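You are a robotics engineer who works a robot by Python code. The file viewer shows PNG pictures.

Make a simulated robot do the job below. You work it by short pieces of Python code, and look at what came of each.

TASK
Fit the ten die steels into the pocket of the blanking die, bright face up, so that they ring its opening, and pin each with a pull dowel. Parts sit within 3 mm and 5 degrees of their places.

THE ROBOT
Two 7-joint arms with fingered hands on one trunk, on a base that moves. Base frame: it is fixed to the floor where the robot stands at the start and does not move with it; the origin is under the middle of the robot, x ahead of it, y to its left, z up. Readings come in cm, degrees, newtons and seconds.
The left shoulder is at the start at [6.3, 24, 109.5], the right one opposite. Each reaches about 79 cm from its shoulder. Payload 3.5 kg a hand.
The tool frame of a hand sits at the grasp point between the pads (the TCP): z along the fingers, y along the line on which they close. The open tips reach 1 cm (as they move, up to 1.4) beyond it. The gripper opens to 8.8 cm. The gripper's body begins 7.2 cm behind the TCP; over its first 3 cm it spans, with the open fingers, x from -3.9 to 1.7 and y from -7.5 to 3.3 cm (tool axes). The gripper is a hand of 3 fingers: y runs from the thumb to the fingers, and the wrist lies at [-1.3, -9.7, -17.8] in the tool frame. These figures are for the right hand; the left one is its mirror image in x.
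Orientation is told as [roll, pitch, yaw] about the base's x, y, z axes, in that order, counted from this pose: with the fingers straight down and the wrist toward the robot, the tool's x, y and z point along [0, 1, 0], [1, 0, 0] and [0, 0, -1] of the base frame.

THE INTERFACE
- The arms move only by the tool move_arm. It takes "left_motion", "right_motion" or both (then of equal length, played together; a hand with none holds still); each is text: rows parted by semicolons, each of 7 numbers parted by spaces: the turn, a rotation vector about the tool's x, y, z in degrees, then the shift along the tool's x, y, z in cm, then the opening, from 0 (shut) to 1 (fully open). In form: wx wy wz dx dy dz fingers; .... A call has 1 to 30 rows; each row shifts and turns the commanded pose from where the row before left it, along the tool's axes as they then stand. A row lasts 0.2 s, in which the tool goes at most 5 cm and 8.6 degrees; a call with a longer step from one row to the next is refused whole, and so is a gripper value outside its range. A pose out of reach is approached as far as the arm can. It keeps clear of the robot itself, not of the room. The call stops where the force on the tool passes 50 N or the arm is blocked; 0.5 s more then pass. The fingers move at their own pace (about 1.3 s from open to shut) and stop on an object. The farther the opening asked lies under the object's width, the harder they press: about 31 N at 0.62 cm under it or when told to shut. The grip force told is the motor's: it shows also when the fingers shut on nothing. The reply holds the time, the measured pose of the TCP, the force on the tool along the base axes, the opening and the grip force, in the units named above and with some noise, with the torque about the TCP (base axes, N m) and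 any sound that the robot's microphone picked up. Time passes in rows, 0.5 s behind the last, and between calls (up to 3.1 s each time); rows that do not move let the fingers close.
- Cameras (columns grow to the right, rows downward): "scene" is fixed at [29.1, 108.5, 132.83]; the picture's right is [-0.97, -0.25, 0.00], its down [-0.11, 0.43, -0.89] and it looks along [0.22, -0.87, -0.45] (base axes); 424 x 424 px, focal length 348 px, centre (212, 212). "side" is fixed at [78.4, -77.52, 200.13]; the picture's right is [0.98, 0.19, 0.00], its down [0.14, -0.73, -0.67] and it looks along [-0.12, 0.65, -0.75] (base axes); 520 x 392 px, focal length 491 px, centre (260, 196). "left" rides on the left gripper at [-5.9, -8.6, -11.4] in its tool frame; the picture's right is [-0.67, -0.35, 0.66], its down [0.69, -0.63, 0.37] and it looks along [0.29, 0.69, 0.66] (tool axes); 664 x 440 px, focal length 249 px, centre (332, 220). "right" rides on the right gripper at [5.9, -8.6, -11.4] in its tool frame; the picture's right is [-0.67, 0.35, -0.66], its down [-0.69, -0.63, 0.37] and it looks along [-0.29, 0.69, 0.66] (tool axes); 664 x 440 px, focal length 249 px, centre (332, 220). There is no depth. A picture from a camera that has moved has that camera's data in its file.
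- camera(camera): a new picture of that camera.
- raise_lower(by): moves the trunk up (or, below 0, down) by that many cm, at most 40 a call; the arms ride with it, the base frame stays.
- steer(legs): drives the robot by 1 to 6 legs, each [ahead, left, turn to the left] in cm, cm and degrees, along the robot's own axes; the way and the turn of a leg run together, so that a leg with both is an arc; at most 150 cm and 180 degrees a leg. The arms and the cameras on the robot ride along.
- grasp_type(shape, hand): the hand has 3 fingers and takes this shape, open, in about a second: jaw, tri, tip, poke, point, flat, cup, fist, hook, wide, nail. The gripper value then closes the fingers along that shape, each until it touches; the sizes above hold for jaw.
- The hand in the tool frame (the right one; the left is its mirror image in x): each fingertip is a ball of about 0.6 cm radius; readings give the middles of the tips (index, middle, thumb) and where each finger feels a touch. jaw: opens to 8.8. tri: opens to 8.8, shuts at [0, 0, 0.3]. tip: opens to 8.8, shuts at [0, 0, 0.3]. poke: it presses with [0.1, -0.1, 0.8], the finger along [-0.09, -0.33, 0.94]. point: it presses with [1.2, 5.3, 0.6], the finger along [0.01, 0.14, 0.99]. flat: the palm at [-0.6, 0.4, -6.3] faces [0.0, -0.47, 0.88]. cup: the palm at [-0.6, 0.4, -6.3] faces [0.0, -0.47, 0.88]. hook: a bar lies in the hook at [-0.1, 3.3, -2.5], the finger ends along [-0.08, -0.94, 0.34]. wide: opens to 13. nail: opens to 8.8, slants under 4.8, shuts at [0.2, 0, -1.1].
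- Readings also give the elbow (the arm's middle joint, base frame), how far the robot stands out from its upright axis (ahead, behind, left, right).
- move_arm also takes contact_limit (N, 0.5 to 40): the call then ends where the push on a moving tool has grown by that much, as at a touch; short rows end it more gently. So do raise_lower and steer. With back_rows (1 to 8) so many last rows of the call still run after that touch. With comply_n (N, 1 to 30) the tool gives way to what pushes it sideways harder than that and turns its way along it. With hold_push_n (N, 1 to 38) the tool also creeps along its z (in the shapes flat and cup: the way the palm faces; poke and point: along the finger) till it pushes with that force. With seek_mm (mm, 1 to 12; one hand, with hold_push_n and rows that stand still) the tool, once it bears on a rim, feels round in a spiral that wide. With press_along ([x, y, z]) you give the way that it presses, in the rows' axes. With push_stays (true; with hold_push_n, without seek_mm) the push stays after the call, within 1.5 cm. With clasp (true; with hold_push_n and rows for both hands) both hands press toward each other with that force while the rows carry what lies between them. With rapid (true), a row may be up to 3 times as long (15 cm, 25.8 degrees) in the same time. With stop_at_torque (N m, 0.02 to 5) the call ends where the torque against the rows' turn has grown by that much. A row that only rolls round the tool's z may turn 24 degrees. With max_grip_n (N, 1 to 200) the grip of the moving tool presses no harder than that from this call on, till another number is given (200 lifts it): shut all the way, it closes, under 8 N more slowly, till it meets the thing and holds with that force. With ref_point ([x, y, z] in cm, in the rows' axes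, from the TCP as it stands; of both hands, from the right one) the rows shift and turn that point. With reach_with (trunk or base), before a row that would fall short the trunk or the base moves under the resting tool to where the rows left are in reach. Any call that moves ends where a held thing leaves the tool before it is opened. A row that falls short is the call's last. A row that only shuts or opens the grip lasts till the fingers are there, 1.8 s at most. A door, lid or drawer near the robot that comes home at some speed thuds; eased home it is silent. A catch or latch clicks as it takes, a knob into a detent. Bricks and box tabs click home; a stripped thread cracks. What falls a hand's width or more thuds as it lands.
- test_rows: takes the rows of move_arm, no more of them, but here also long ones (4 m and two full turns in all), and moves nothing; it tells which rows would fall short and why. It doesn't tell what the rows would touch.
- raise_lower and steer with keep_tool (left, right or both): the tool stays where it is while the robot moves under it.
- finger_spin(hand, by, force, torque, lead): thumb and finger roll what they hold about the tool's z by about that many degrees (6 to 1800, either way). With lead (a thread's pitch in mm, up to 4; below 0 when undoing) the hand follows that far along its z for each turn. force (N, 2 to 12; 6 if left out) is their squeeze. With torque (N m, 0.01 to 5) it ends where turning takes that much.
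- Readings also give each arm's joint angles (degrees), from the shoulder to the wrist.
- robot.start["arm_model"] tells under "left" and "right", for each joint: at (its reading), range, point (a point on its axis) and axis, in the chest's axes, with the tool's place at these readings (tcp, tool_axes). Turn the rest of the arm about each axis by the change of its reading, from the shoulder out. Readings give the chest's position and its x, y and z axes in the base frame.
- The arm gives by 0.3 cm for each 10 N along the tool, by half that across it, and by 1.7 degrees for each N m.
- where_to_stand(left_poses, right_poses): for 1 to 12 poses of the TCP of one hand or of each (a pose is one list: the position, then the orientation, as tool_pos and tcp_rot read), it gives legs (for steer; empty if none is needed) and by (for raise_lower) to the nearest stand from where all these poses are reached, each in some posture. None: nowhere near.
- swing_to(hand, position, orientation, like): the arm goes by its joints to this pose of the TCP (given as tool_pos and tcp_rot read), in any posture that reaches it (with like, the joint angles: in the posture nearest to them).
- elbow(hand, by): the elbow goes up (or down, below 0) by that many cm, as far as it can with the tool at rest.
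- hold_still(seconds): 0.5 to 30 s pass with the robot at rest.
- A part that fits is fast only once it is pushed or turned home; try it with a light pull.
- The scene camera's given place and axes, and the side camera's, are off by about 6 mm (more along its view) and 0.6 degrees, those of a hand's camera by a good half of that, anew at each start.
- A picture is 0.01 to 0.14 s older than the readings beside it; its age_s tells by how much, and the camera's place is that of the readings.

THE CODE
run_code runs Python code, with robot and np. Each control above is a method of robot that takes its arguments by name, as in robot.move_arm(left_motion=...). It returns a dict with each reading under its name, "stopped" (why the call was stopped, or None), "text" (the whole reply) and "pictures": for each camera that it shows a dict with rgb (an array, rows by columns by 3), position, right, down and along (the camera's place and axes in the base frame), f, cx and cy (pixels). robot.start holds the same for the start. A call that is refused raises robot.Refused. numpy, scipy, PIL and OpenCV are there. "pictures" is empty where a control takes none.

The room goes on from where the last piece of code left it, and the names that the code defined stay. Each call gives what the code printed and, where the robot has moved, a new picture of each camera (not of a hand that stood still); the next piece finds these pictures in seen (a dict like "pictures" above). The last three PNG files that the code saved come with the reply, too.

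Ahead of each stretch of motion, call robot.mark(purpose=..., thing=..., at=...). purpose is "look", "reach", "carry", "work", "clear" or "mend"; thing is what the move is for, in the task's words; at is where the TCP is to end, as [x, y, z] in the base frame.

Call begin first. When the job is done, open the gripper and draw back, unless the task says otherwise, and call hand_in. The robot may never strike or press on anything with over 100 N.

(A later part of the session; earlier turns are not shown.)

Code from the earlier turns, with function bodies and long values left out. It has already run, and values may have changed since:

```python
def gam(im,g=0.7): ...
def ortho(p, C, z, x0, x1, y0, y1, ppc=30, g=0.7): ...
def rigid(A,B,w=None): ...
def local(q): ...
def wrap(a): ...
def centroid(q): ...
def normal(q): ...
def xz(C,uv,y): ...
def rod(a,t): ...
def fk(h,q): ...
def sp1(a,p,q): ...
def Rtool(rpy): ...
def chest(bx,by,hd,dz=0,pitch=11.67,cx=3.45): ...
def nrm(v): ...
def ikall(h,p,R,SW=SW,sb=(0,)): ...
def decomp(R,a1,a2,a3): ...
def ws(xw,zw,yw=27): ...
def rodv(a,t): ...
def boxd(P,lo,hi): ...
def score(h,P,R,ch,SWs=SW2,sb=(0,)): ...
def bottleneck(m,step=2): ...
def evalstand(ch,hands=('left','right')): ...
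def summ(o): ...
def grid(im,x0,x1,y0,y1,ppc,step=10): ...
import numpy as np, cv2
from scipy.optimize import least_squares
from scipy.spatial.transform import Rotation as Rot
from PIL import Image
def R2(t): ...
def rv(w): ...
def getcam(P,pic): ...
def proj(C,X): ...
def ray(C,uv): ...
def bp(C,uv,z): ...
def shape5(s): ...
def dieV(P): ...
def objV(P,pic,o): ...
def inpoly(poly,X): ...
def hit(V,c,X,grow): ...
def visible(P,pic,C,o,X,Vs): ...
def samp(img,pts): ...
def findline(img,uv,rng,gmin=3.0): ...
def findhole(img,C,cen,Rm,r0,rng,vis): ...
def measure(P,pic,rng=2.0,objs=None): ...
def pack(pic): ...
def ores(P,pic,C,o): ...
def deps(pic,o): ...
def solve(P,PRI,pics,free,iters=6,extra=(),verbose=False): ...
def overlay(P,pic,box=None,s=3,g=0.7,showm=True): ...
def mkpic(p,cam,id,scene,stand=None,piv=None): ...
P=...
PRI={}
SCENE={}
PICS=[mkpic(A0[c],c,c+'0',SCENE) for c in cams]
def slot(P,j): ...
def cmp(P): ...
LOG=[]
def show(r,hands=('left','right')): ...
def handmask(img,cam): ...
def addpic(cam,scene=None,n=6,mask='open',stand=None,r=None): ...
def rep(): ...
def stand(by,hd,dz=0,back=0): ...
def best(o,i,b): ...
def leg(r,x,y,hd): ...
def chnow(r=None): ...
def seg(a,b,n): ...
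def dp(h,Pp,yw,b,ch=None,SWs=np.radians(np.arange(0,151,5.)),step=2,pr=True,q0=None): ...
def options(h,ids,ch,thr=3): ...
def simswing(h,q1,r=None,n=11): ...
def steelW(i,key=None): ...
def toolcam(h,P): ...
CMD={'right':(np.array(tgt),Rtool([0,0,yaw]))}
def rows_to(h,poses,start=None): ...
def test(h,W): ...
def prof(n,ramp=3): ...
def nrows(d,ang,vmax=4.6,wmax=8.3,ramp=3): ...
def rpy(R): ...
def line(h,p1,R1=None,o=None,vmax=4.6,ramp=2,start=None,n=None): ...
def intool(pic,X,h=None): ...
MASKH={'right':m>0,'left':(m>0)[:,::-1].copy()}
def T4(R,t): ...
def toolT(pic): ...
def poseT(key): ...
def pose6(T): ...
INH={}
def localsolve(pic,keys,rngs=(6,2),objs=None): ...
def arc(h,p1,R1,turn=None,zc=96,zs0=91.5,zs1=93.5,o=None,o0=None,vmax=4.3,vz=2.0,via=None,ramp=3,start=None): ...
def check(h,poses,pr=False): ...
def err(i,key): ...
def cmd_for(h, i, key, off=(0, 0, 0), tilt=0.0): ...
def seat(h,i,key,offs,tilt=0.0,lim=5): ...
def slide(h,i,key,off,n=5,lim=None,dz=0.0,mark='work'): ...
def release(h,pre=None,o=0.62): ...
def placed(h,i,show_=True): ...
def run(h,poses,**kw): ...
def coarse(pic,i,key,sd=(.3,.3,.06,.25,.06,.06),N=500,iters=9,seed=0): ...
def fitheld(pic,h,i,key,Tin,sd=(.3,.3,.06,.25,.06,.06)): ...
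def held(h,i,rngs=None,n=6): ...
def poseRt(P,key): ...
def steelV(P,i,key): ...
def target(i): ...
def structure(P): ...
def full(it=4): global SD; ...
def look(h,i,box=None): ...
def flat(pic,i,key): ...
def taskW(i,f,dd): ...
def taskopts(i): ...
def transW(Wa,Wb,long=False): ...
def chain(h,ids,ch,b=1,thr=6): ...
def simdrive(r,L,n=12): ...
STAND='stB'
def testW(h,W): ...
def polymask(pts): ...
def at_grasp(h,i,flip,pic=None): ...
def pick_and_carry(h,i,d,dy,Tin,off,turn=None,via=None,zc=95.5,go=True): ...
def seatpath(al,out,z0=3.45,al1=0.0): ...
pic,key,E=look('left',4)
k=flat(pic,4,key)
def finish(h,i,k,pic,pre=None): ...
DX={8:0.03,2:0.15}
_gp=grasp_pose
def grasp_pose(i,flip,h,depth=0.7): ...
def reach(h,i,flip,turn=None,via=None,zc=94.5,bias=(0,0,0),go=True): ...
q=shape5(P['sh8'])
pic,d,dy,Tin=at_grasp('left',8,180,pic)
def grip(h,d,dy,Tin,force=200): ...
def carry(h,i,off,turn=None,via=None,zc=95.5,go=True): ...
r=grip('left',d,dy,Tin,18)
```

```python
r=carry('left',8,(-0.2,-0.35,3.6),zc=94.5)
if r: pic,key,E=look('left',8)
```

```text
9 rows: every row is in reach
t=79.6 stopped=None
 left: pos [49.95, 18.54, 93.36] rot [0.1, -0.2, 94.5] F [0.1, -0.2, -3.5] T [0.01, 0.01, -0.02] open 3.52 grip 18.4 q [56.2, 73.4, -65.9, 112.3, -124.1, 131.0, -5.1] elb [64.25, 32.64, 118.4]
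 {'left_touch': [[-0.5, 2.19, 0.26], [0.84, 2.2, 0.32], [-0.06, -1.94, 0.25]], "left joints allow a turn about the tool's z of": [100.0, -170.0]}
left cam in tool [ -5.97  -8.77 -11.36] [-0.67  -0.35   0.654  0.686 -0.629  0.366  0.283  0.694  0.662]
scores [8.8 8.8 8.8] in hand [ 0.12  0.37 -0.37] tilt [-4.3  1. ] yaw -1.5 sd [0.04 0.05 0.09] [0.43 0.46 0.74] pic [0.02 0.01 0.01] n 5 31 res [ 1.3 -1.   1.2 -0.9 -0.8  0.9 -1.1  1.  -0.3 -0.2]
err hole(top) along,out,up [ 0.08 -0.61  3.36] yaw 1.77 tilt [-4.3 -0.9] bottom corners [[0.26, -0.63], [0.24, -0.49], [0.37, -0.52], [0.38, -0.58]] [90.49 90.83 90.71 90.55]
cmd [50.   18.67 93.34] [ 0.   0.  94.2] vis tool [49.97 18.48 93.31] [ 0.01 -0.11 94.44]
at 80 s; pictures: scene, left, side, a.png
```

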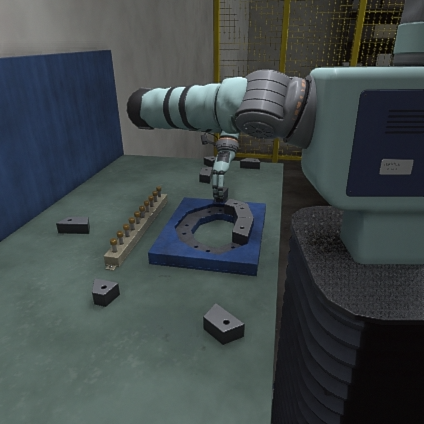

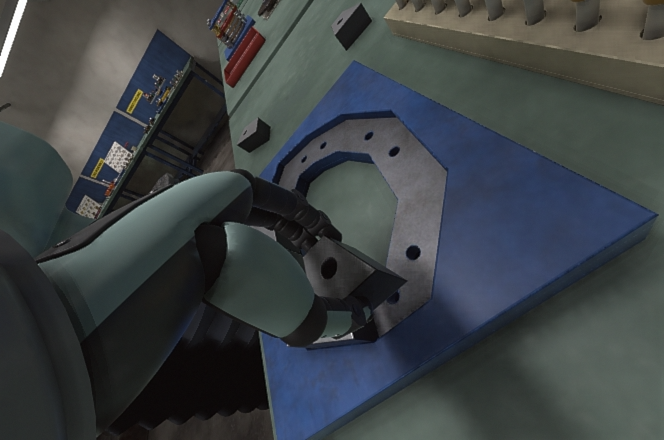

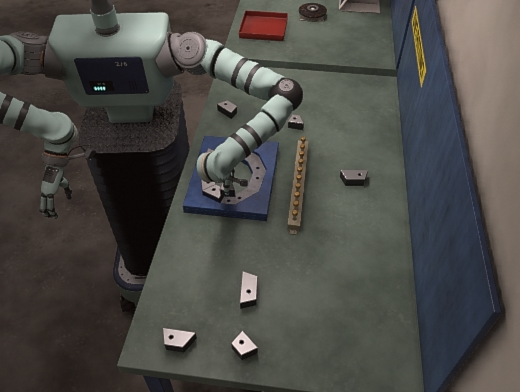

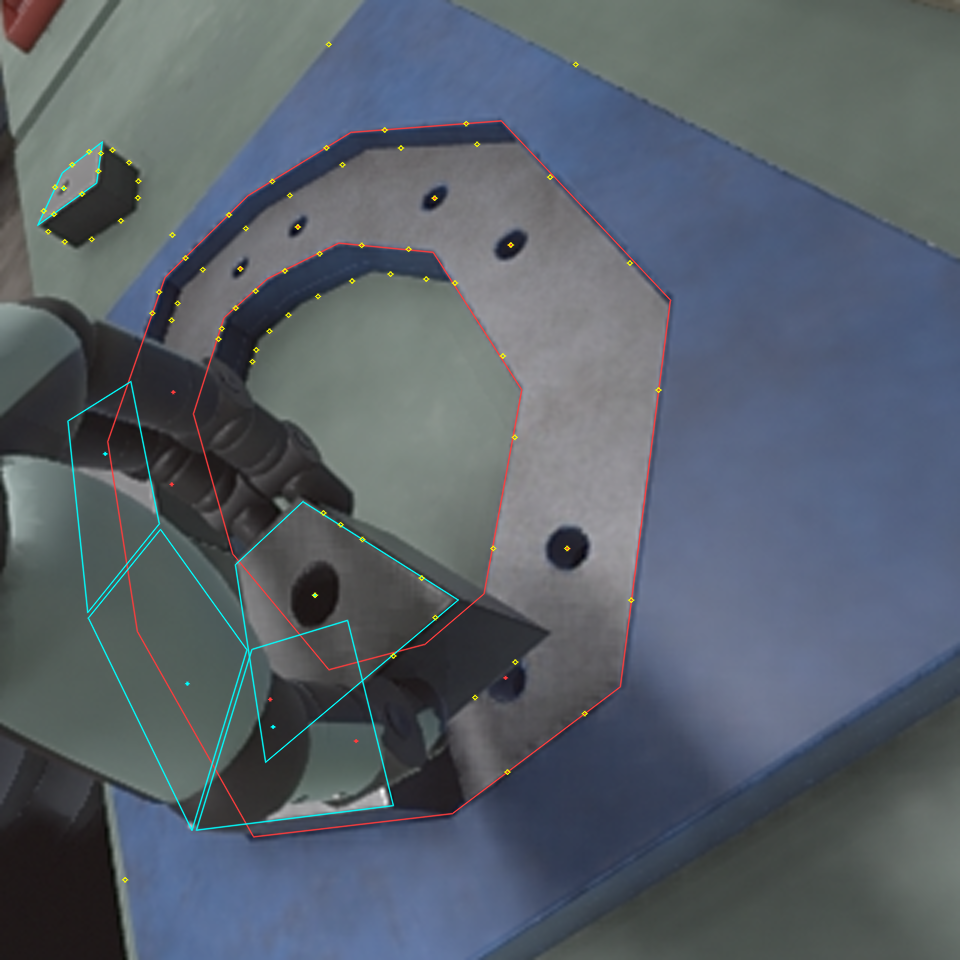

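```python
def grippic(h,i,r):
    # picture from the reply in which the gripped steel still lay on the bench
    sc=dict(SCENE); key=f'Tg{i}'; sc[i]=key; P[key]=P[f'T{i}'].copy(); id=f'g{i}'
    pic=mkpic(r['pictures'][h],h,id,sc,STAND,piv=r[h+'_tool_pos']); pic['mask']=MASKH[h]; pic['img']=cv2.GaussianBlur(pic['img'],(0,0),0.6)
    P['pic_'+id]=np.zeros(6); PRI['pic_'+id]=(np.zeros(6),np.array([.08]*3+[np.radians(.1)]*3))
    localsolve(pic,[],(4,2),['die']+[k for k in sc if k!=i]); localsolve(pic,[key],(4,2,2),[i])
    T=np.linalg.inv(toolT(pic))@poseT(key); print('gripped in hand',np.round(T[:3,3],2),'yaw',np.round(np.degrees(np.arctan2(T[1,0],T[0,0])),1),np.round(ores(P,pic,getcam(P,pic),i),1)); return pic,T
gp,Tg=grippic('left',8,LOG[-2])
def refit(pic,h,i,key,Tin,sd=(.15,.15,.02,.12,.015,.015)):
    P[key]=pose6(toolT(pic)@Tin); PRI[key]=(P[key].copy(),np.array(sd)); s=localsolve(pic,[key],(3,2,1.5),[i]); localsolve(pic,[key],(1.5,))
    INH[h]=np.linalg.inv(toolT(pic))@poseT(key); T=INH[h]
    print('in hand',np.round(T[:3,3],2),'tilt',np.round(np.degrees(T[:2,2]),1),'yaw',np.round(np.degrees(np.arctan2(T[1,0],T[0,0])),1),[m[:1]+m[2:4] for m in pic['M'] if m[1]==i],np.round(ores(P,pic,getcam(P,pic),i),1))
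refit(pic,'left',8,key,Tg); E=err(8,key)
def ov2(pic,i,box,s=7):
    im=overlay(P,pic,box,s,0.55); V=steelV(P,i,pic['scene'][i]); uv=(proj(getcam(P,pic),V)-box[:2])*s
    for a,b in [(4,5),(5,6),(6,7),(7,4),(0,4),(1,5),(2,6),(3,7)]: cv2.line(im,tuple(uv[a].astype(int).tolist()),tuple(uv[b].astype(int).tolist()),(0,255,0),1)
    return im
Image.fromarray(np.hstack([ov2(gp,8,(295,215,415,335),6),ov2(pic,8,(295,215,415,335),6)])).save('a.png')
```

```text
Traceback (most recent call last):
  File "code58", line 9, in <module>
    gp,Tg=grippic('left',8,LOG[-2])
          ~~~~~~~^^^^^^^^^^^^^^^^^^
  File "code58", line 5, in grippic
    pic=mkpic(r['pictures'][h],h,id,sc,STAND,piv=r[h+'_tool_pos']); pic['mask']=MASKH[h]; pic['img']=cv2.GaussianBlur(pic['img'],(0,0),0.6)
              ~~~~~~~~~~~~~^^^
KeyError: 'left'
at 80 s; pictures: none, as the robot has not moved
```

```python
def refit(pic,h,i,key,Tin,sd=(.15,.15,.02,.12,.015,.015)):
    P[key]=pose6(toolT(pic)@Tin); PRI[key]=(P[key].copy(),np.array(sd)); s=localsolve(pic,[key],(4,2,1.5),[i]); localsolve(pic,[key],(1.5,))
    INH[h]=np.linalg.inv(toolT(pic))@poseT(key); T=INH[h]
    print('in hand',np.round(T[:3,3],2),'tilt',np.round(np.degrees(T[:2,2]),1),'yaw',np.round(np.degrees(np.arctan2(T[1,0],T[0,0])),1),[m[:1]+m[2:4] for m in pic['M'] if m[1]==i],np.round(ores(P,pic,getcam(P,pic),i),1))
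def ov2(pic,i,box,s=7):
    im=overlay(P,pic,box,s,0.55); V=steelV(P,i,pic['scene'][i]); uv=(proj(getcam(P,pic),V)-box[:2])*s
    for a,b in [(4,5),(5,6),(6,7),(7,4),(0,4),(1,5),(2,6),(3,7)]: cv2.line(im,tuple(uv[a].astype(int).tolist()),tuple(uv[b].astype(int).tolist()),(0,255,0),1)
    return im
Tg=Tin.copy(); Tg[:3,3]=[-0.05,0.13,-0.65]
refit(pic,'left',8,key,Tg,(.15,.15,.015,.12,.01,.01)); E=err(8,key)
b=(295,215,415,335); raw=cv2.resize(gam(pic['img'][b[1]:b[3],b[0]:b[2]],0.5),None,fx=6,fy=6,interpolation=cv2.INTER_CUBIC)
Image.fromarray(np.hstack([raw,ov2(pic,8,b,6)])).save('a.png')
```

```text
in hand [-0.07  0.16 -0.68] tilt [ 1.9 -0.3] yaw -0.2 [('e', 0, 1), ('e', 4, 5), ('e', 3, 0), ('e', 7, 4), ('e', 3, 7), ('h', 8, 8)] [ 0.5  0.3  0.  -0.3  2.1  0.9 -0.9 -2.2 -0.2 -0.4 -0.4 -1.1]
err hole(top) along,out,up [-0.1  -0.4   3.67] yaw 0.4 tilt [1.8 0.4] bottom corners [[-0.22, -0.44], [-0.22, -0.41], [-0.19, -0.41], [-0.19, -0.43]] [90.99 90.84 90.9  90.96]
at 80 s; pictures: a.png
```

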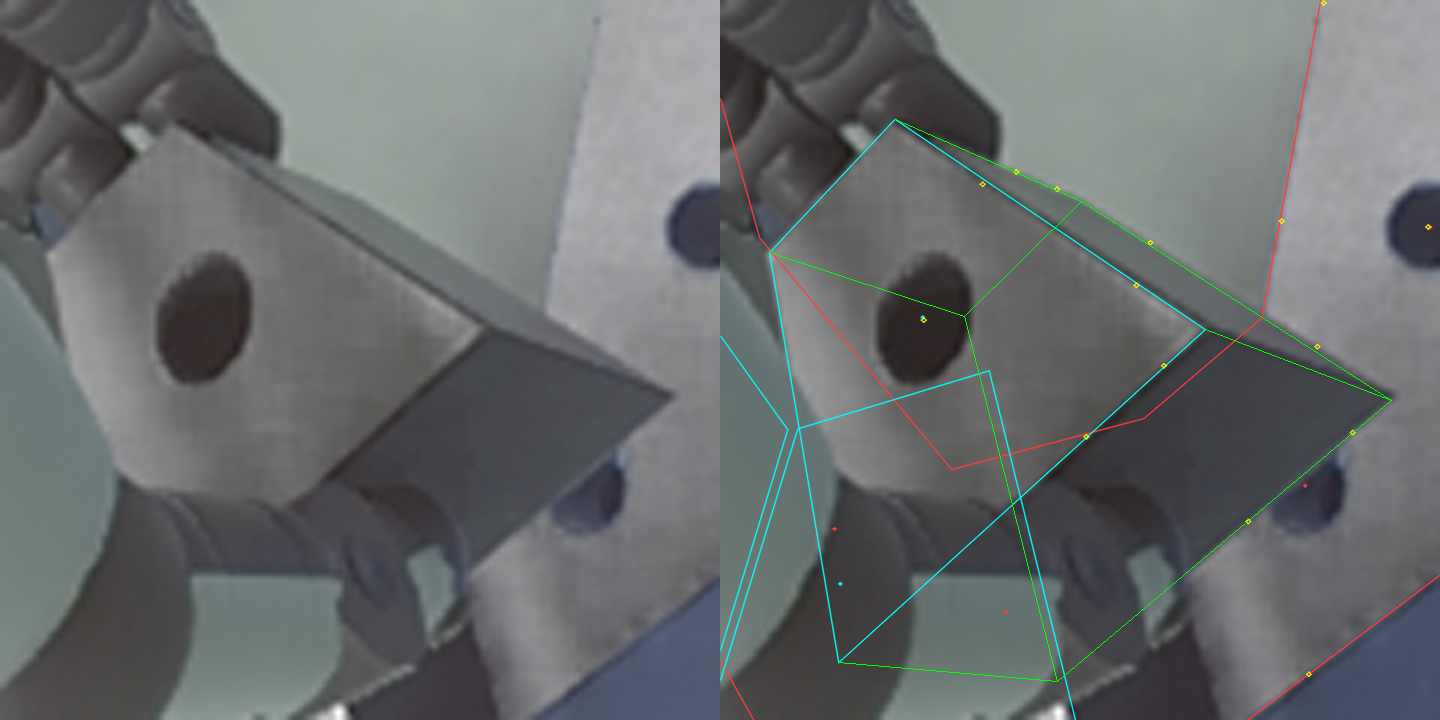

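```python
def held(h,i,n=6,wide=False):
    key=f'H{len(PICS)}'; sc=dict(SCENE); sc[i]=key
    pic=addpic(h,scene=sc,stand=STAND,mask=MASKH[h],n=n); Tin=INH[h].copy()
    P[key]=pose6(toolT(pic)@Tin); localsolve(pic,[],(5,2),['die']+[k for k in sc if k!=i])
    P[key]=pose6(toolT(pic)@Tin); sd=(.3,.2,.04,.15,.03,.02) if wide else (.2,.15,.02,.1,.012,.012)
    p,s=max([coarse(pic,i,key,sd,seed=k) for k in range(2)],key=lambda a:a[1]); p0=P[key].copy(); P[key]=p; PRI[key]=(p0,np.array(sd)*1.2)
    localsolve(pic,[key],(2,1.5),[i]); localsolve(pic,[key],(1.5,))
    INH[h]=np.linalg.inv(toolT(pic))@poseT(key); T=INH[h]
    print('score',round(s,1),'in hand',np.round(T[:3,3],2),'was',np.round(Tin[:3,3],2),'tilt',np.round(np.degrees(T[:2,2]),1),'yaw',np.round(np.degrees(np.arctan2(T[1,0],T[0,0])),1),'pic',np.round(P['pic_'+pic['id']][:3],2),sum(m[1]=='die' for m in pic['M']),[m[2:4] for m in pic['M'] if m[1]==i],np.round(ores(P,pic,getcam(P,pic),i),1))
    return pic,key
def look(h,i,wide=False):
    pic,key=held(h,i,wide=wide); E=err(i,key); print('cmd',np.round(CMD[h][0],2),np.round(rpy(CMD[h][1]),2),'vis tool',np.round(toolT(pic)[:3,3],2),np.round(rpy(toolT(pic)[:3,:3]),2))
    Image.fromarray(ov2(pic,i,(200,170,410,380) if h=='right' else (254,170,464,380),4)).save('a.png'); return pic,key,E
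r=seat('left',8,key,seatpath(-.2,-.35),tilt=0.0,lim=10)
pic,key,E=look('left',8); k=flat(pic,8,key)
```

```text
t=82.4 stopped=None
 left: pos [49.85, 18.12, 89.56] rot [0.1, 0.1, 93.8] F [1.2, -0.1, 0.2] T [0.01, 0.02, -0.01] open 3.48 grip 17.9 q [53.4, 69.8, -67.6, 108.7, -126.2, 126.8, -4.4] elb [63.57, 32.07, 116.71]
 {'left_touch': [[-0.51, 2.15, 0.32], [0.83, 2.22, 0.34], [-0.03, -1.83, 0.23]], "left joints allow a turn about the tool's z of": [110.0, -170.0]}
left cam in tool [ -5.88  -8.39 -11.37] [-0.67  -0.349  0.655  0.685 -0.631  0.364  0.286  0.693  0.662]
score 7.7 in hand [-0.1   0.21 -0.65] was [-0.07  0.16 -0.68] tilt [1.4 0. ] yaw -1.1 pic [ 0.11 -0.2   0.07] 31 [(0, 1), (3, 0), (7, 4), (3, 7), (8, 8)] [-0.3  0.6  0.5 -0.4  0.8 -0.1 -1.1  0.3 -0.4 -0.4]
err hole(top) along,out,up [ 0.06 -0.18 -0.08] yaw 0.87 tilt [ 1.3 -0.1] bottom corners [[-0.04, -0.21], [-0.05, -0.14], [0.02, -0.16], [0.02, -0.19]] [87.23 87.13 87.14 87.19]
cmd [49.89 18.12 89.48] [ 0.    0.   93.79] vis tool [49.8  18.19 89.59] [ 0.04  0.08 93.96]
flat: along,out [ 0.06 -0.12] yaw 2.3 res [-0.5  1.  -1.2  0.8  0.9  5.8 -1.7  0.9]
at 82 s; pictures: scene, left, side, a.png
```

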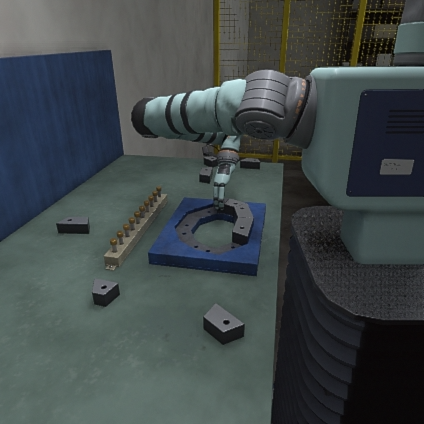

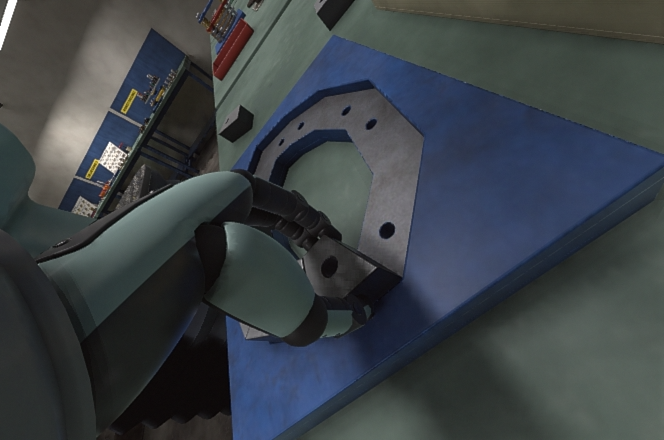

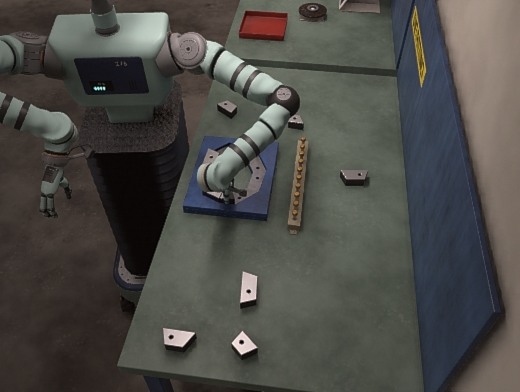

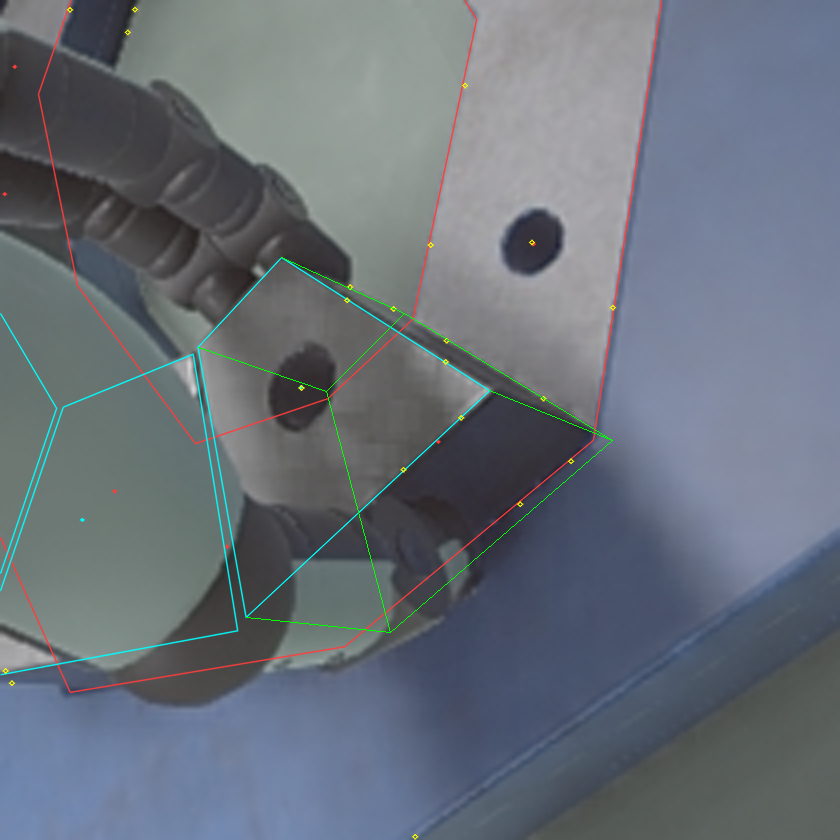

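```python
def press(h,i,out,al=0.0,dz=0.0,yaw=0.0,n=3):
    p,R=CMD[h]; p1=p+target(i)[:3,:3]@[al,out,dz]; robot.mark(purpose='work',thing='die steel',at=p1.tolist())
    r=run(h,line(h,p1,Rot.from_euler('z',yaw,degrees=True).as_matrix()@R,n=n)); print('force along,out,up',np.round(np.array(r[h+'_ft_force'])@target(i)[:3,:3],1)); return r
r=press('left',8,0.28,al=-0.03,dz=0.04)
pic,key,E=look('left',8); k=flat(pic,8,key)
```

```text
t=83.2 stopped=None
 left: pos [50.02, 17.94, 89.63] rot [0.1, 0.0, 93.8] F [0.3, 3.6, 0.0] T [0.04, 0.01, -0.02] open 3.48 grip 17.7 q [53.9, 69.5, -67.9, 108.0, -126.2, 127.1, -4.9] elb [63.55, 31.62, 116.45]
 {'left_touch': [[-0.45, 2.29, 0.48], [0.83, 2.33, 0.31], [-0.03, -1.85, 0.21]], "left joints allow a turn about the tool's z of": [110.0, -170.0]}
force along,out,up [-0.6 -3.6  0. ]
left cam in tool [ -5.96  -8.7  -11.41] [-0.669 -0.348  0.656  0.685 -0.631  0.364  0.287  0.694  0.661]
score 5.8 in hand [-0.08  0.27 -0.62] was [-0.1   0.21 -0.65] tilt [1.1 0.2] yaw -0.9 pic [-0.12  0.02  0.01] 30 [(0, 1), (3, 0), (7, 4), (3, 7), (8, 8)] [-0.6  0.6 -0.1  0.5 -0.4 -0.3  0.2  2.  -0.3  0.7]
err hole(top) along,out,up [ 0.07  0.02 -0.05] yaw 0.58 tilt [ 1.1 -0.3] bottom corners [[-0.01, 0.01], [-0.01, 0.05], [0.03, 0.04], [0.03, 0.02]] [87.26 87.18 87.18 87.21]
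cmd [49.94 17.84 89.52] [ 0.    0.   93.79] vis tool [49.82 17.94 89.66] [ 0.04  0.06 93.89]
flat: along,out [0.05 0.03] yaw 0.62 res [-0.1  0.6  0.6  1.4 -1.9 -1.7 -0.   1.3 -0.7 -0. ]
at 83 s; pictures: scene, side, a.png
```

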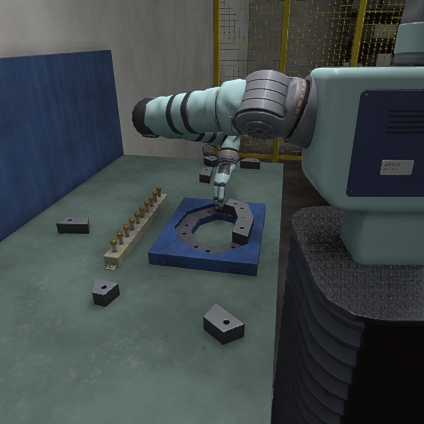

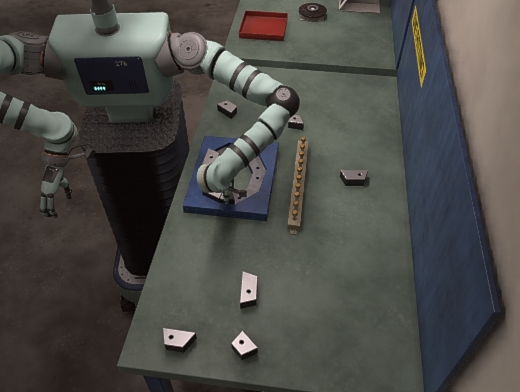

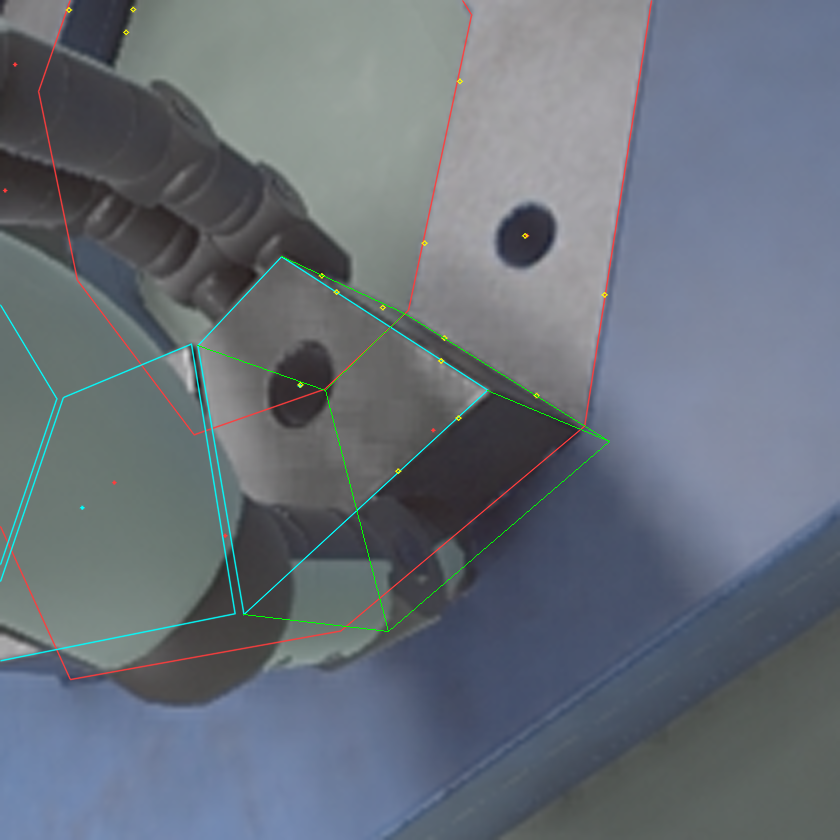

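```python
finish('left',8,k,pic)
def seatpath(al,out,z0=3.45,al1=0.0):
    return [(al,out,z0),(al,out,2.95),(al,out,2.45),(al,out,1.95),(al,out,1.45),(al,out,1.0),(al,out,.6),(al*.72+al1*.28,out*.7,.35),(al*.33+al1*.67,out*.25,.2),(al1,.08,.08),(al1,.2,-.05),(al1,.24,-.17)]
r=reach('left',3,180,turn=187)
pic,d,dy,Tin=at_grasp('left',3,180)
```

```text
t=85.2 stopped=None
 left: pos [49.99, 17.96, 89.61] rot [0.1, 0.1, 93.8] F [-0.3, 0.5, -0.1] T [-0.02, 0.0, 0.01] open 5.46 grip 0.0 q [53.7, 69.6, -67.8, 108.3, -126.2, 126.9, -4.6] elb [63.61, 31.84, 116.52]
 {'left_mean force': [0.02, 0.45, -0.39], 'right_mean force': [-0.23, 0.15, 0.02], "left joints allow a turn about the tool's z of": [110.0, -170.0]}
left cam in tool [ -5.96  -8.7  -11.41] [-0.67  -0.348  0.656  0.685 -0.631  0.365  0.287  0.694  0.661]
placed 8 along,out [0.03 0.03] yaw 0.1 [ 0.8 -0.1  2.   0.9 -1.4 -1.7  0.5 -1.3 -0.4 -1.1]
28 rows: every row is in reach
t=91.2 stopped=None
 left: pos [86.83, 35.57, 87.37] rot [0.0, 0.3, -79.0] F [-0.2, 0.2, -0.2] T [-0.02, 0.0, -0.03] open 6.34 grip 0.0 q [-3.7, 101.1, -60.1, 63.4, 12.3, 46.1, 60.9] elb [64.93, 49.96, 124.28]
 {"left joints allow a turn about the tool's z of": [40.0, -30.0]}
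left cam in tool [ -5.78  -8.65 -11.34] [-0.671 -0.348  0.655  0.685 -0.629  0.367  0.284  0.695  0.66 ]
grasp error [ 0.08 -0.08  0.04] yaw -0.13 pic [ 0.05 -0.15  0.03] n 5 [ 0.1  0.1 -1.9 -1.8 -0.3 -0.6  0.4  1.2 -0.8 -0.8]
at 91 s; pictures: scene, left, side, a.png
```

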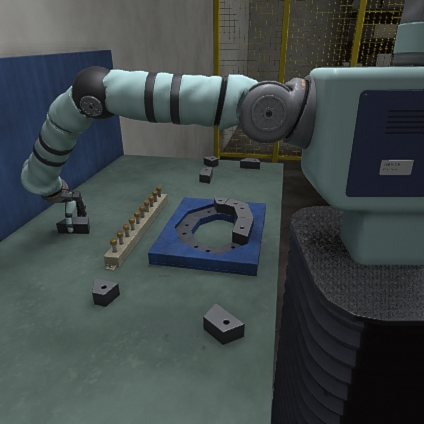

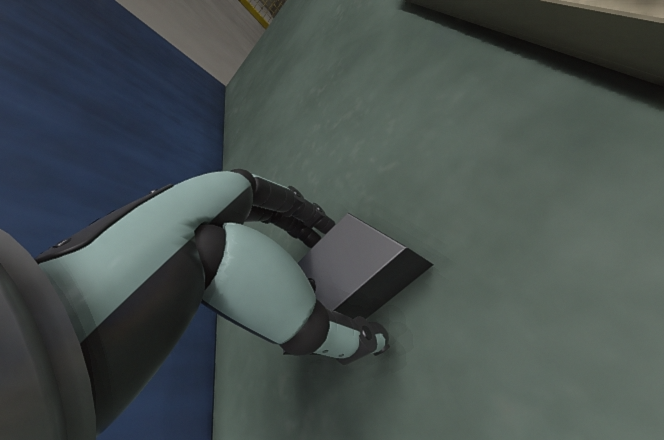

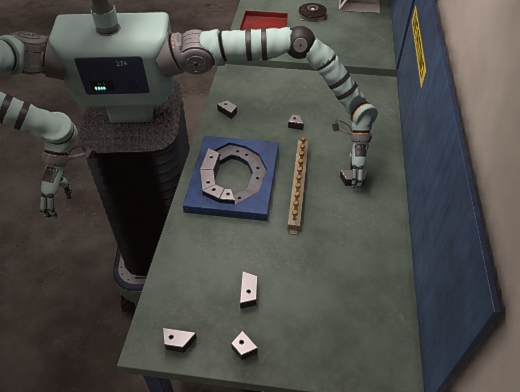

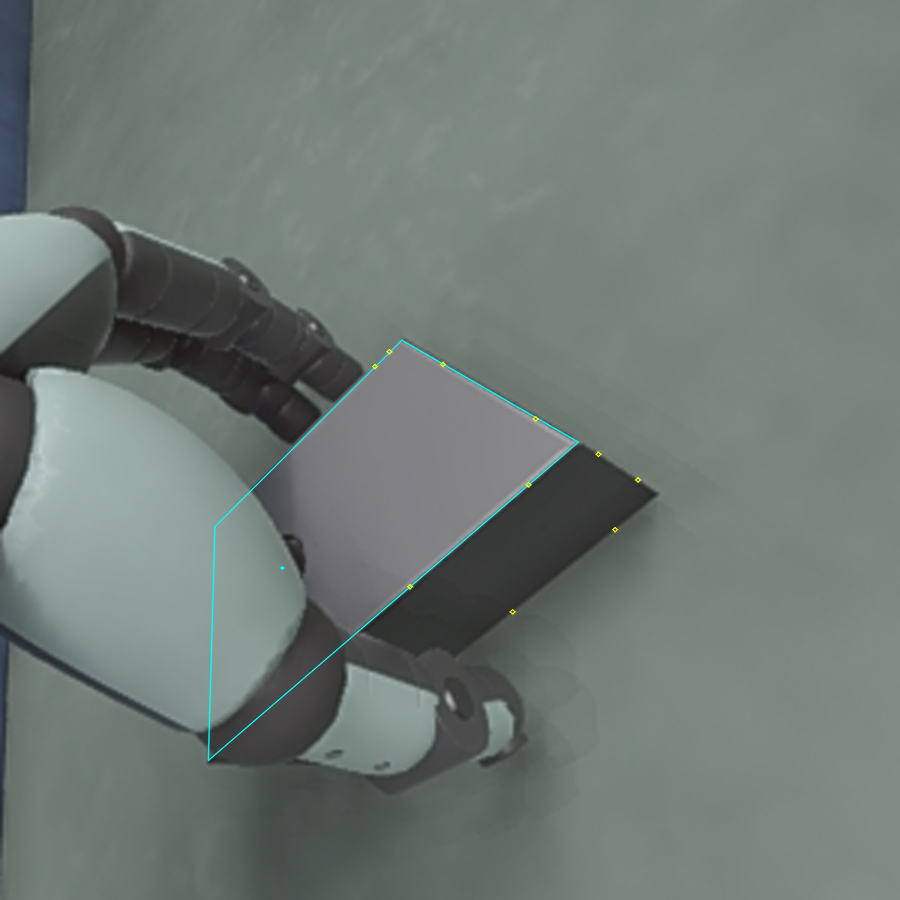

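```python
def gripmeasure(h,i):
    sc=dict(SCENE); key=f'Tg{i}'; sc[i]=key; P[key]=P[f'T{i}'].copy(); PRI[key]=(P[key].copy(),np.array([.2,.2,.03]))
    pic=addpic(h,scene=sc,stand=STAND,mask=MASKH[h]); localsolve(pic,[],(4,2),['die']+[k for k in sc if k!=i]) if any(True for _ in measure(P,pic,4,['die']+[k for k in sc if k!=i])) else None
    localsolve(pic,[key],(4,2,2),[i])
    T=np.linalg.inv(toolT(pic))@poseT(key); print('gripped in hand',np.round(T[:3,3],2),'yaw',np.round(np.degrees(np.arctan2(T[1,0],T[0,0])),1),np.round(ores(P,pic,getcam(P,pic),i),1))
    INH[h]=T.copy(); INH[h][2,3]+=0.1; return pic
def cancarry(h,i,d,dy,Tin,turn=None,via=None,zc=95.5):
    p,R=CMD[h]; pg=p+d; Rg=Rtool([0,0,rpy(R)[2]+dy]); Tt=target(i)@T4(np.eye(3),(0,0,3.6))@np.linalg.inv(Tin); Rt=Rtool([0,0,rpy(Tt[:3,:3])[2]])
    path=arc(h,Tt[:3,3],Rt,turn=turn,zc=zc,zs0=90.5,zs1=94.0,vz=1.7,start=(pg,Rg),via=via)
    return check(h,path+[(Tt[:3,3]-[0,0,3.8],Rt,0.5)])
def fetch(h,i,d,dy,Tin,off,turn=None,via=None,zc=95.5,force=200):
    if not cancarry(h,i,d,dy,Tin,turn,via,zc): return None
    r=grip(h,d,dy,Tin,force)
    if r['stopped'] or len(r.get(h+'_touch',[]))<3: print('grip not as expected'); return None
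    gripmeasure(h,i); return carry(h,i,off,turn,via,zc)
r=fetch('left',3,d,dy,Tin,(-0.25,-0.35,3.6),turn=-143)
if r: pic,key,E=look('left',3,True)
```

```text
23 rows: every row is in reach
t=93.1 stopped=None
 left: pos [86.86, 35.46, 87.35] rot [0.0, 0.3, -79.0] F [-0.9, -0.3, -0.7] T [-0.04, 0.02, -0.01] open 3.43 grip 31.1 q [-3.5, 101.2, -60.1, 63.3, 11.9, 46.1, 61.3] elb [65.05, 49.93, 124.63]
 {'left_touch': [[-0.45, 1.93, 0.26], [0.98, 1.91, 0.26], [-0.03, -2.24, 0.29]], "left joints allow a turn about the tool's z of": [30.0, -30.0]}
left cam in tool [ -5.84  -8.54 -11.45] [-0.671 -0.346  0.656  0.685 -0.629  0.368  0.285  0.696  0.659]
gripped in hand [ 1.64 -0.2  -0.71] yaw -0.0 [ 0.3  0.6 -0.9 -0.7 -1.5  0.3  0.2  1.3 -0.6 -0.6]
22 rows: every row is in reach
t=98.0 stopped=None
 left: pos [53.77, 21.6, 93.33] rot [0.2, -0.3, 138.4] F [0.0, 0.5, -7.1] T [0.05, 0.02, 0.0] open 2.47 grip 31.0 q [30.9, 84.7, -42.1, 109.0, -101.5, 111.8, 26.0] elb [66.03, 41.26, 118.94]
 {'left_touch': [[-0.34, 1.79, 0.32], [1.05, 1.73, 0.36], [0.2, -2.38, 0.32]], "left joints allow a turn about the tool's z of": [130.0, -100.0]}
left cam in tool [ -5.84  -8.57 -11.24] [-0.671 -0.349  0.654  0.685 -0.63   0.367  0.284  0.694  0.662]
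score 10.2 in hand [ 1.9  -0.31 -0.55] was [ 1.64 -0.2  -0.61] tilt [2.  1.1] yaw -1.9 pic [ 0.1  -0.15  0.08] 27 [(0, 1), (4, 5), (2, 3), (3, 0), (0, 4), (1, 5)] [ 1.4 -0.8 -0.1 -0.8  0.7 -1.   0.4 -1.3  0.1  1.   0.5 -1.3]
err hole(top) along,out,up [ 0.21 -0.11  3.46] yaw 2.09 tilt [ 1.8 -0.8] bottom corners [[0.05, -0.28], [0.04, 0.04], [0.19, -0.01], [0.2, -0.22]] [90.93 90.66 90.65 90.83]
cmd [53.8  21.76 93.31] [  0.     0.   138.23] vis tool [53.74 21.52 93.23] [  0.16  -0.29 138.44]
at 98 s; pictures: scene, left, side, a.png
```

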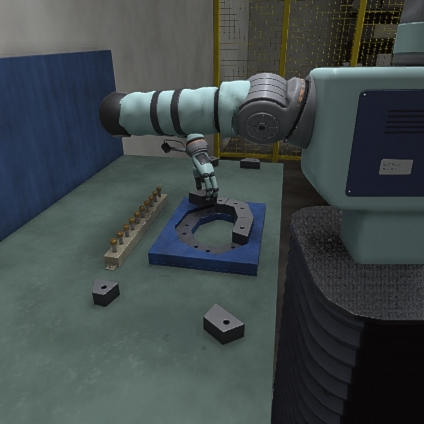

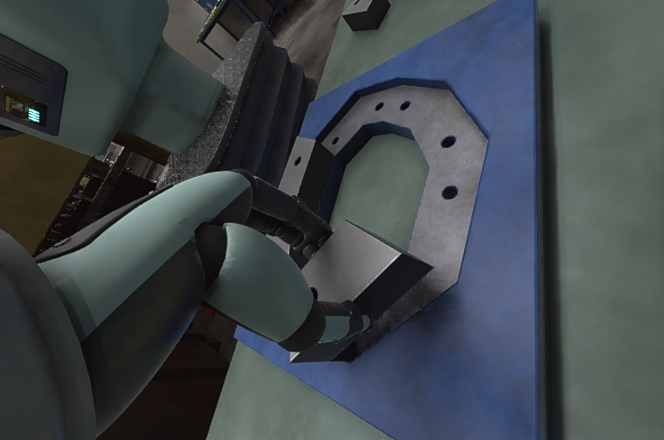

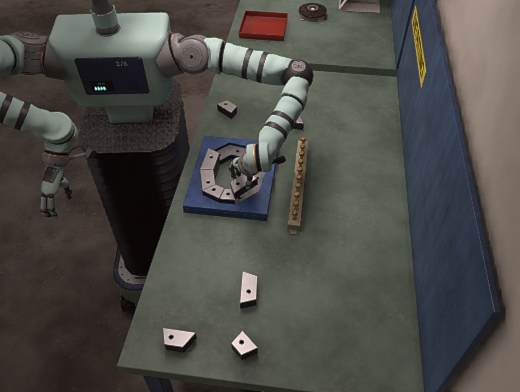

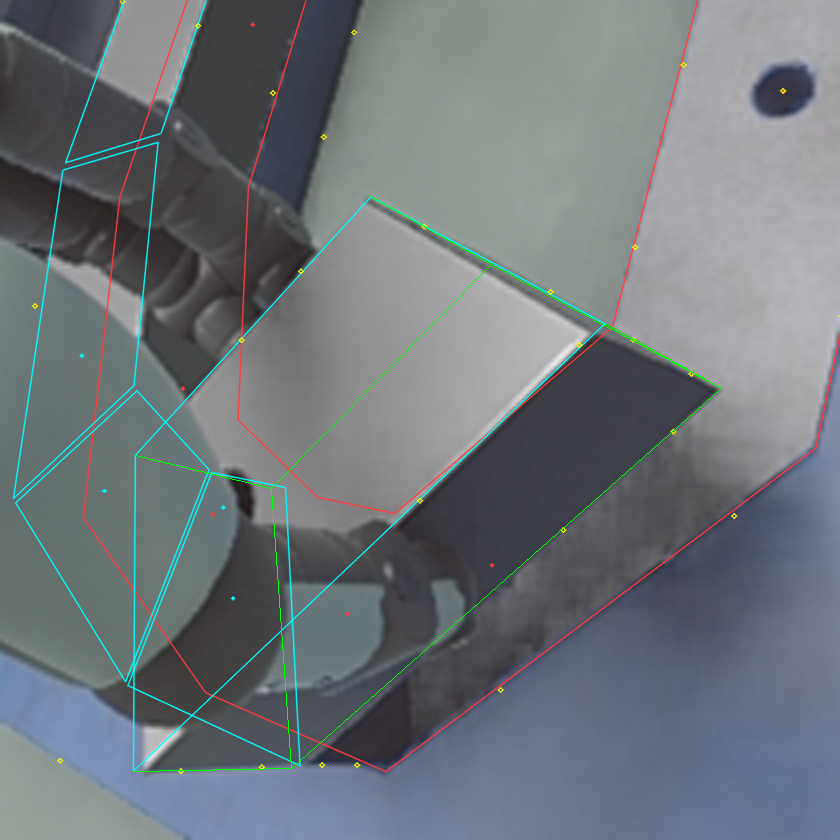

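```python
def manual(pic,h,i,key,pts,box,s):
    C=getcam(P,pic); p0=P[key].copy(); idx=list(pts); uv=np.array([pts[k] for k in idx])/s+box[:2]
    def f(x):
        P[key]=x; return np.r_[((proj(C,steelV(P,i,key)[idx])-uv)/0.7).ravel(),(x-p0)/np.array([.5,.5,.05,.4,.04,.04])]
    so=least_squares(f,p0); P[key]=so.x; print('manual res',np.round(f(so.x)[:2*len(idx)],1)); err(i,key)
    PRI[key]=(P[key].copy(),np.array([.1,.1,.02,.1,.02,.02])); localsolve(pic,[key],(0.75,0.75),[i])
    INH[h]=np.linalg.inv(toolT(pic))@poseT(key); T=INH[h]
    print('in hand',np.round(T[:3,3],2),'tilt',np.round(np.degrees(T[:2,2]),1),'yaw',np.round(np.degrees(np.arctan2(T[1,0],T[0,0])),1),[m[2:4] for m in pic['M'] if m[1]==i],np.round(ores(P,pic,getcam(P,pic),i),1)); return err(i,key)
E=manual(pic,'left',3,key,{0:(591,332),3:(369,198),1:(143,769),4:(719,388)},(254,170),4)
b=(280,210,445,375); raw=cv2.resize(gam(pic['img'][b[1]:b[3],b[0]:b[2]],0.5),None,fx=5,fy=5,interpolation=cv2.INTER_CUBIC)
Image.fromarray(np.hstack([raw,ov2(pic,3,b,5)])).save('a.png')
```

```text
manual res [ 0.5 -0.5 -0.9  0.6 -0.1 -0.4  0.3  0.3]
err hole(top) along,out,up [ 0.31 -0.17  3.3 ] yaw 1.27 tilt [ 4.4 -1. ] bottom corners [[0.05, -0.24], [0.02, -0.05], [0.11, -0.08], [0.13, -0.21]] [91.04 90.38 90.43 90.86]
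in hand [ 1.99 -0.33 -0.48] tilt [5.1 1. ] yaw -1.0 [(0, 1), (4, 5), (2, 3), (3, 0), (7, 4), (1, 5), (3, 7)] [-0.1 -0.1  0.2  0.2 -0.1 -0.   0.4  0.2 -0.3  0.4  0.2  0.5 -1.5 -0.2]
err hole(top) along,out,up [ 0.31 -0.09  3.39] yaw 1.11 tilt [ 5.  -0.7] bottom corners [[0.03, -0.17], [-0.01, 0.0], [0.07, -0.03], [0.1, -0.14]] [91.19 90.43 90.52 91.01]
at 98 s; pictures: a.png
```

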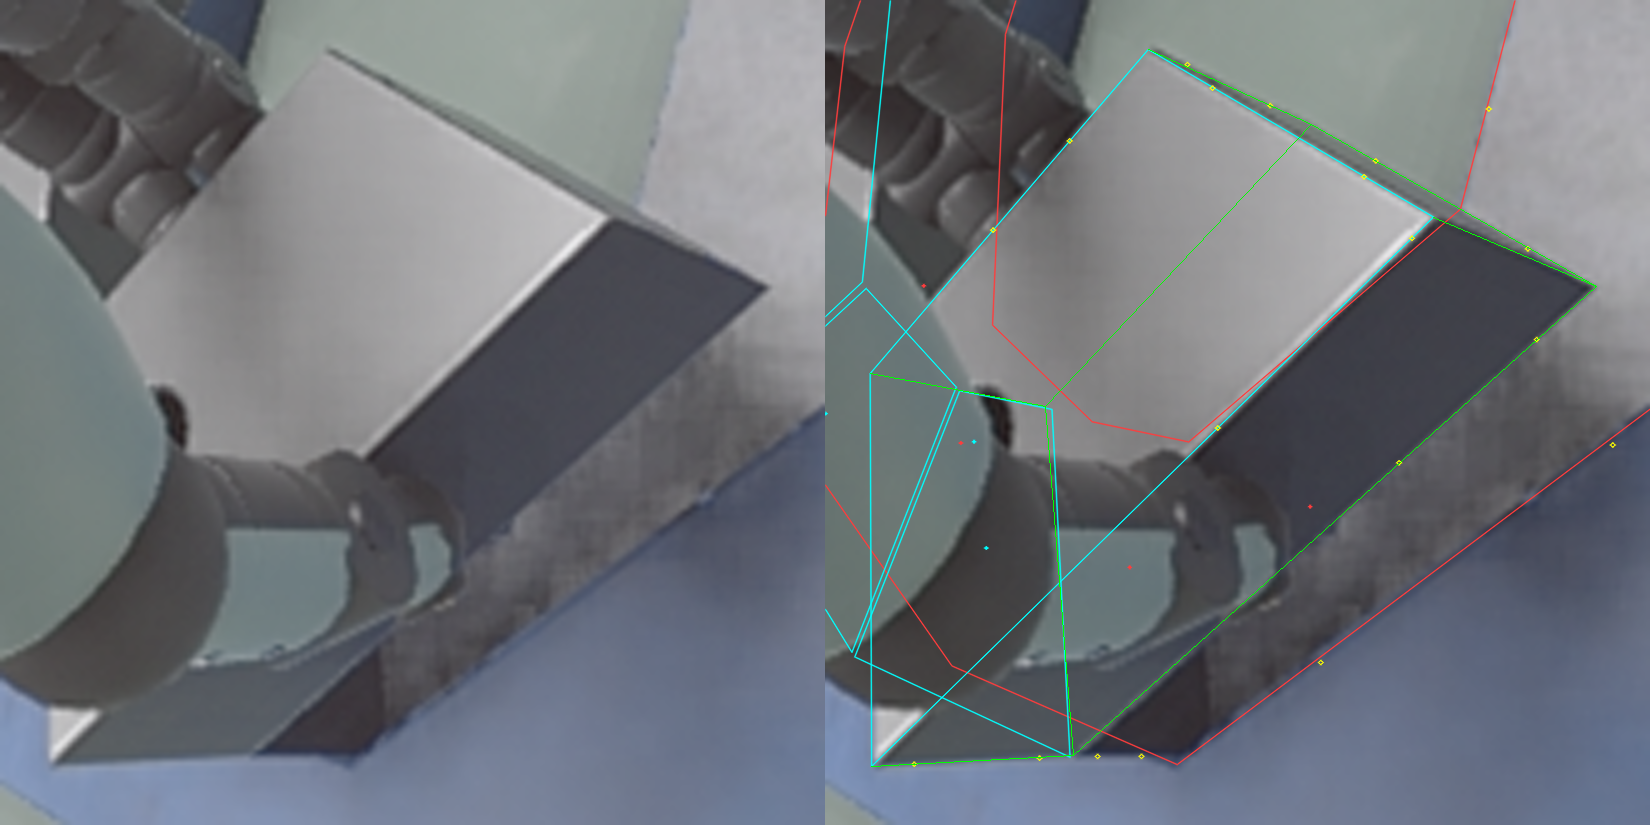

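```python
sp=seatpath(-.3,-.38); 
poses=[(*cmd_for('left',3,key,(-.1,-.28,3.5),0.45),0.0)]+[(*cmd_for('left',3,key,o,0.85),0.0) for o in sp]
robot.mark(purpose='carry',thing='die steel',at=poses[-1][0].tolist())
r=run('left',poses,contact_limit=12); print('force along,out,up',np.round(np.array(r['left_ft_force'])@target(3)[:3,:3],1))
pic,key,E=look('left',3,True); k=flat(pic,3,key)
Image.fromarray(ov2(pic,3,(254,170,464,380),4)).save('b.png')
```

```text
t=101.1 stopped=None
 left: pos [54.02, 21.66, 89.61] rot [4.2, -0.6, 137.7] F [-5.8, 0.8, -5.1] T [0.1, 0.1, 0.12] open 2.41 grip 31.1 q [26.8, 82.7, -42.7, 105.7, -100.5, 106.0, 21.4] elb [65.72, 42.01, 117.2]
 {'left_touch': [[-0.75, 1.79, 0.37], [0.98, 1.78, 0.42], [0.25, -2.29, 0.3]], "left joints allow a turn about the tool's z of": [120.0, -180.0]}
force along,out,up [ 3.3 -4.9 -5.1]
left cam in tool [ -5.96  -8.66 -11.45] [-0.668 -0.349  0.657  0.687 -0.628  0.366  0.285  0.696  0.659]
score 9.0 in hand [ 1.88 -0.46 -0.72] was [ 1.99 -0.33 -0.48] tilt [3.2 2.1] yaw -0.6 pic [ 0.02 -0.06  0.09] 27 [(0, 1), (2, 3), (3, 0), (1, 5), (3, 7)] [ 0.   0.1  0.1 -0.1 -1.7  0.6  1.1 -0.7 -1.   2.2]
err hole(top) along,out,up [-0.18  0.1   0.3 ] yaw -0.03 tilt [-1.1 -1.4] bottom corners [[-0.12, 0.18], [-0.12, 0.18], [-0.12, 0.18], [-0.12, 0.18]] [87.5  87.67 87.53 87.43]
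cmd [54.24 21.71 89.6 ] [  4.22  -0.56 137.13] vis tool [54.02 21.71 89.77] [  4.24  -0.66 137.61]
flat: along,out [-0.06  0.04] yaw 1.32 res [-2.4  0.8 -4.3 -1.8 -4.7  0.4  0.3  0.6 -4.3  0.8]
at 101 s; pictures: scene, left, side, a.png, b.png
```

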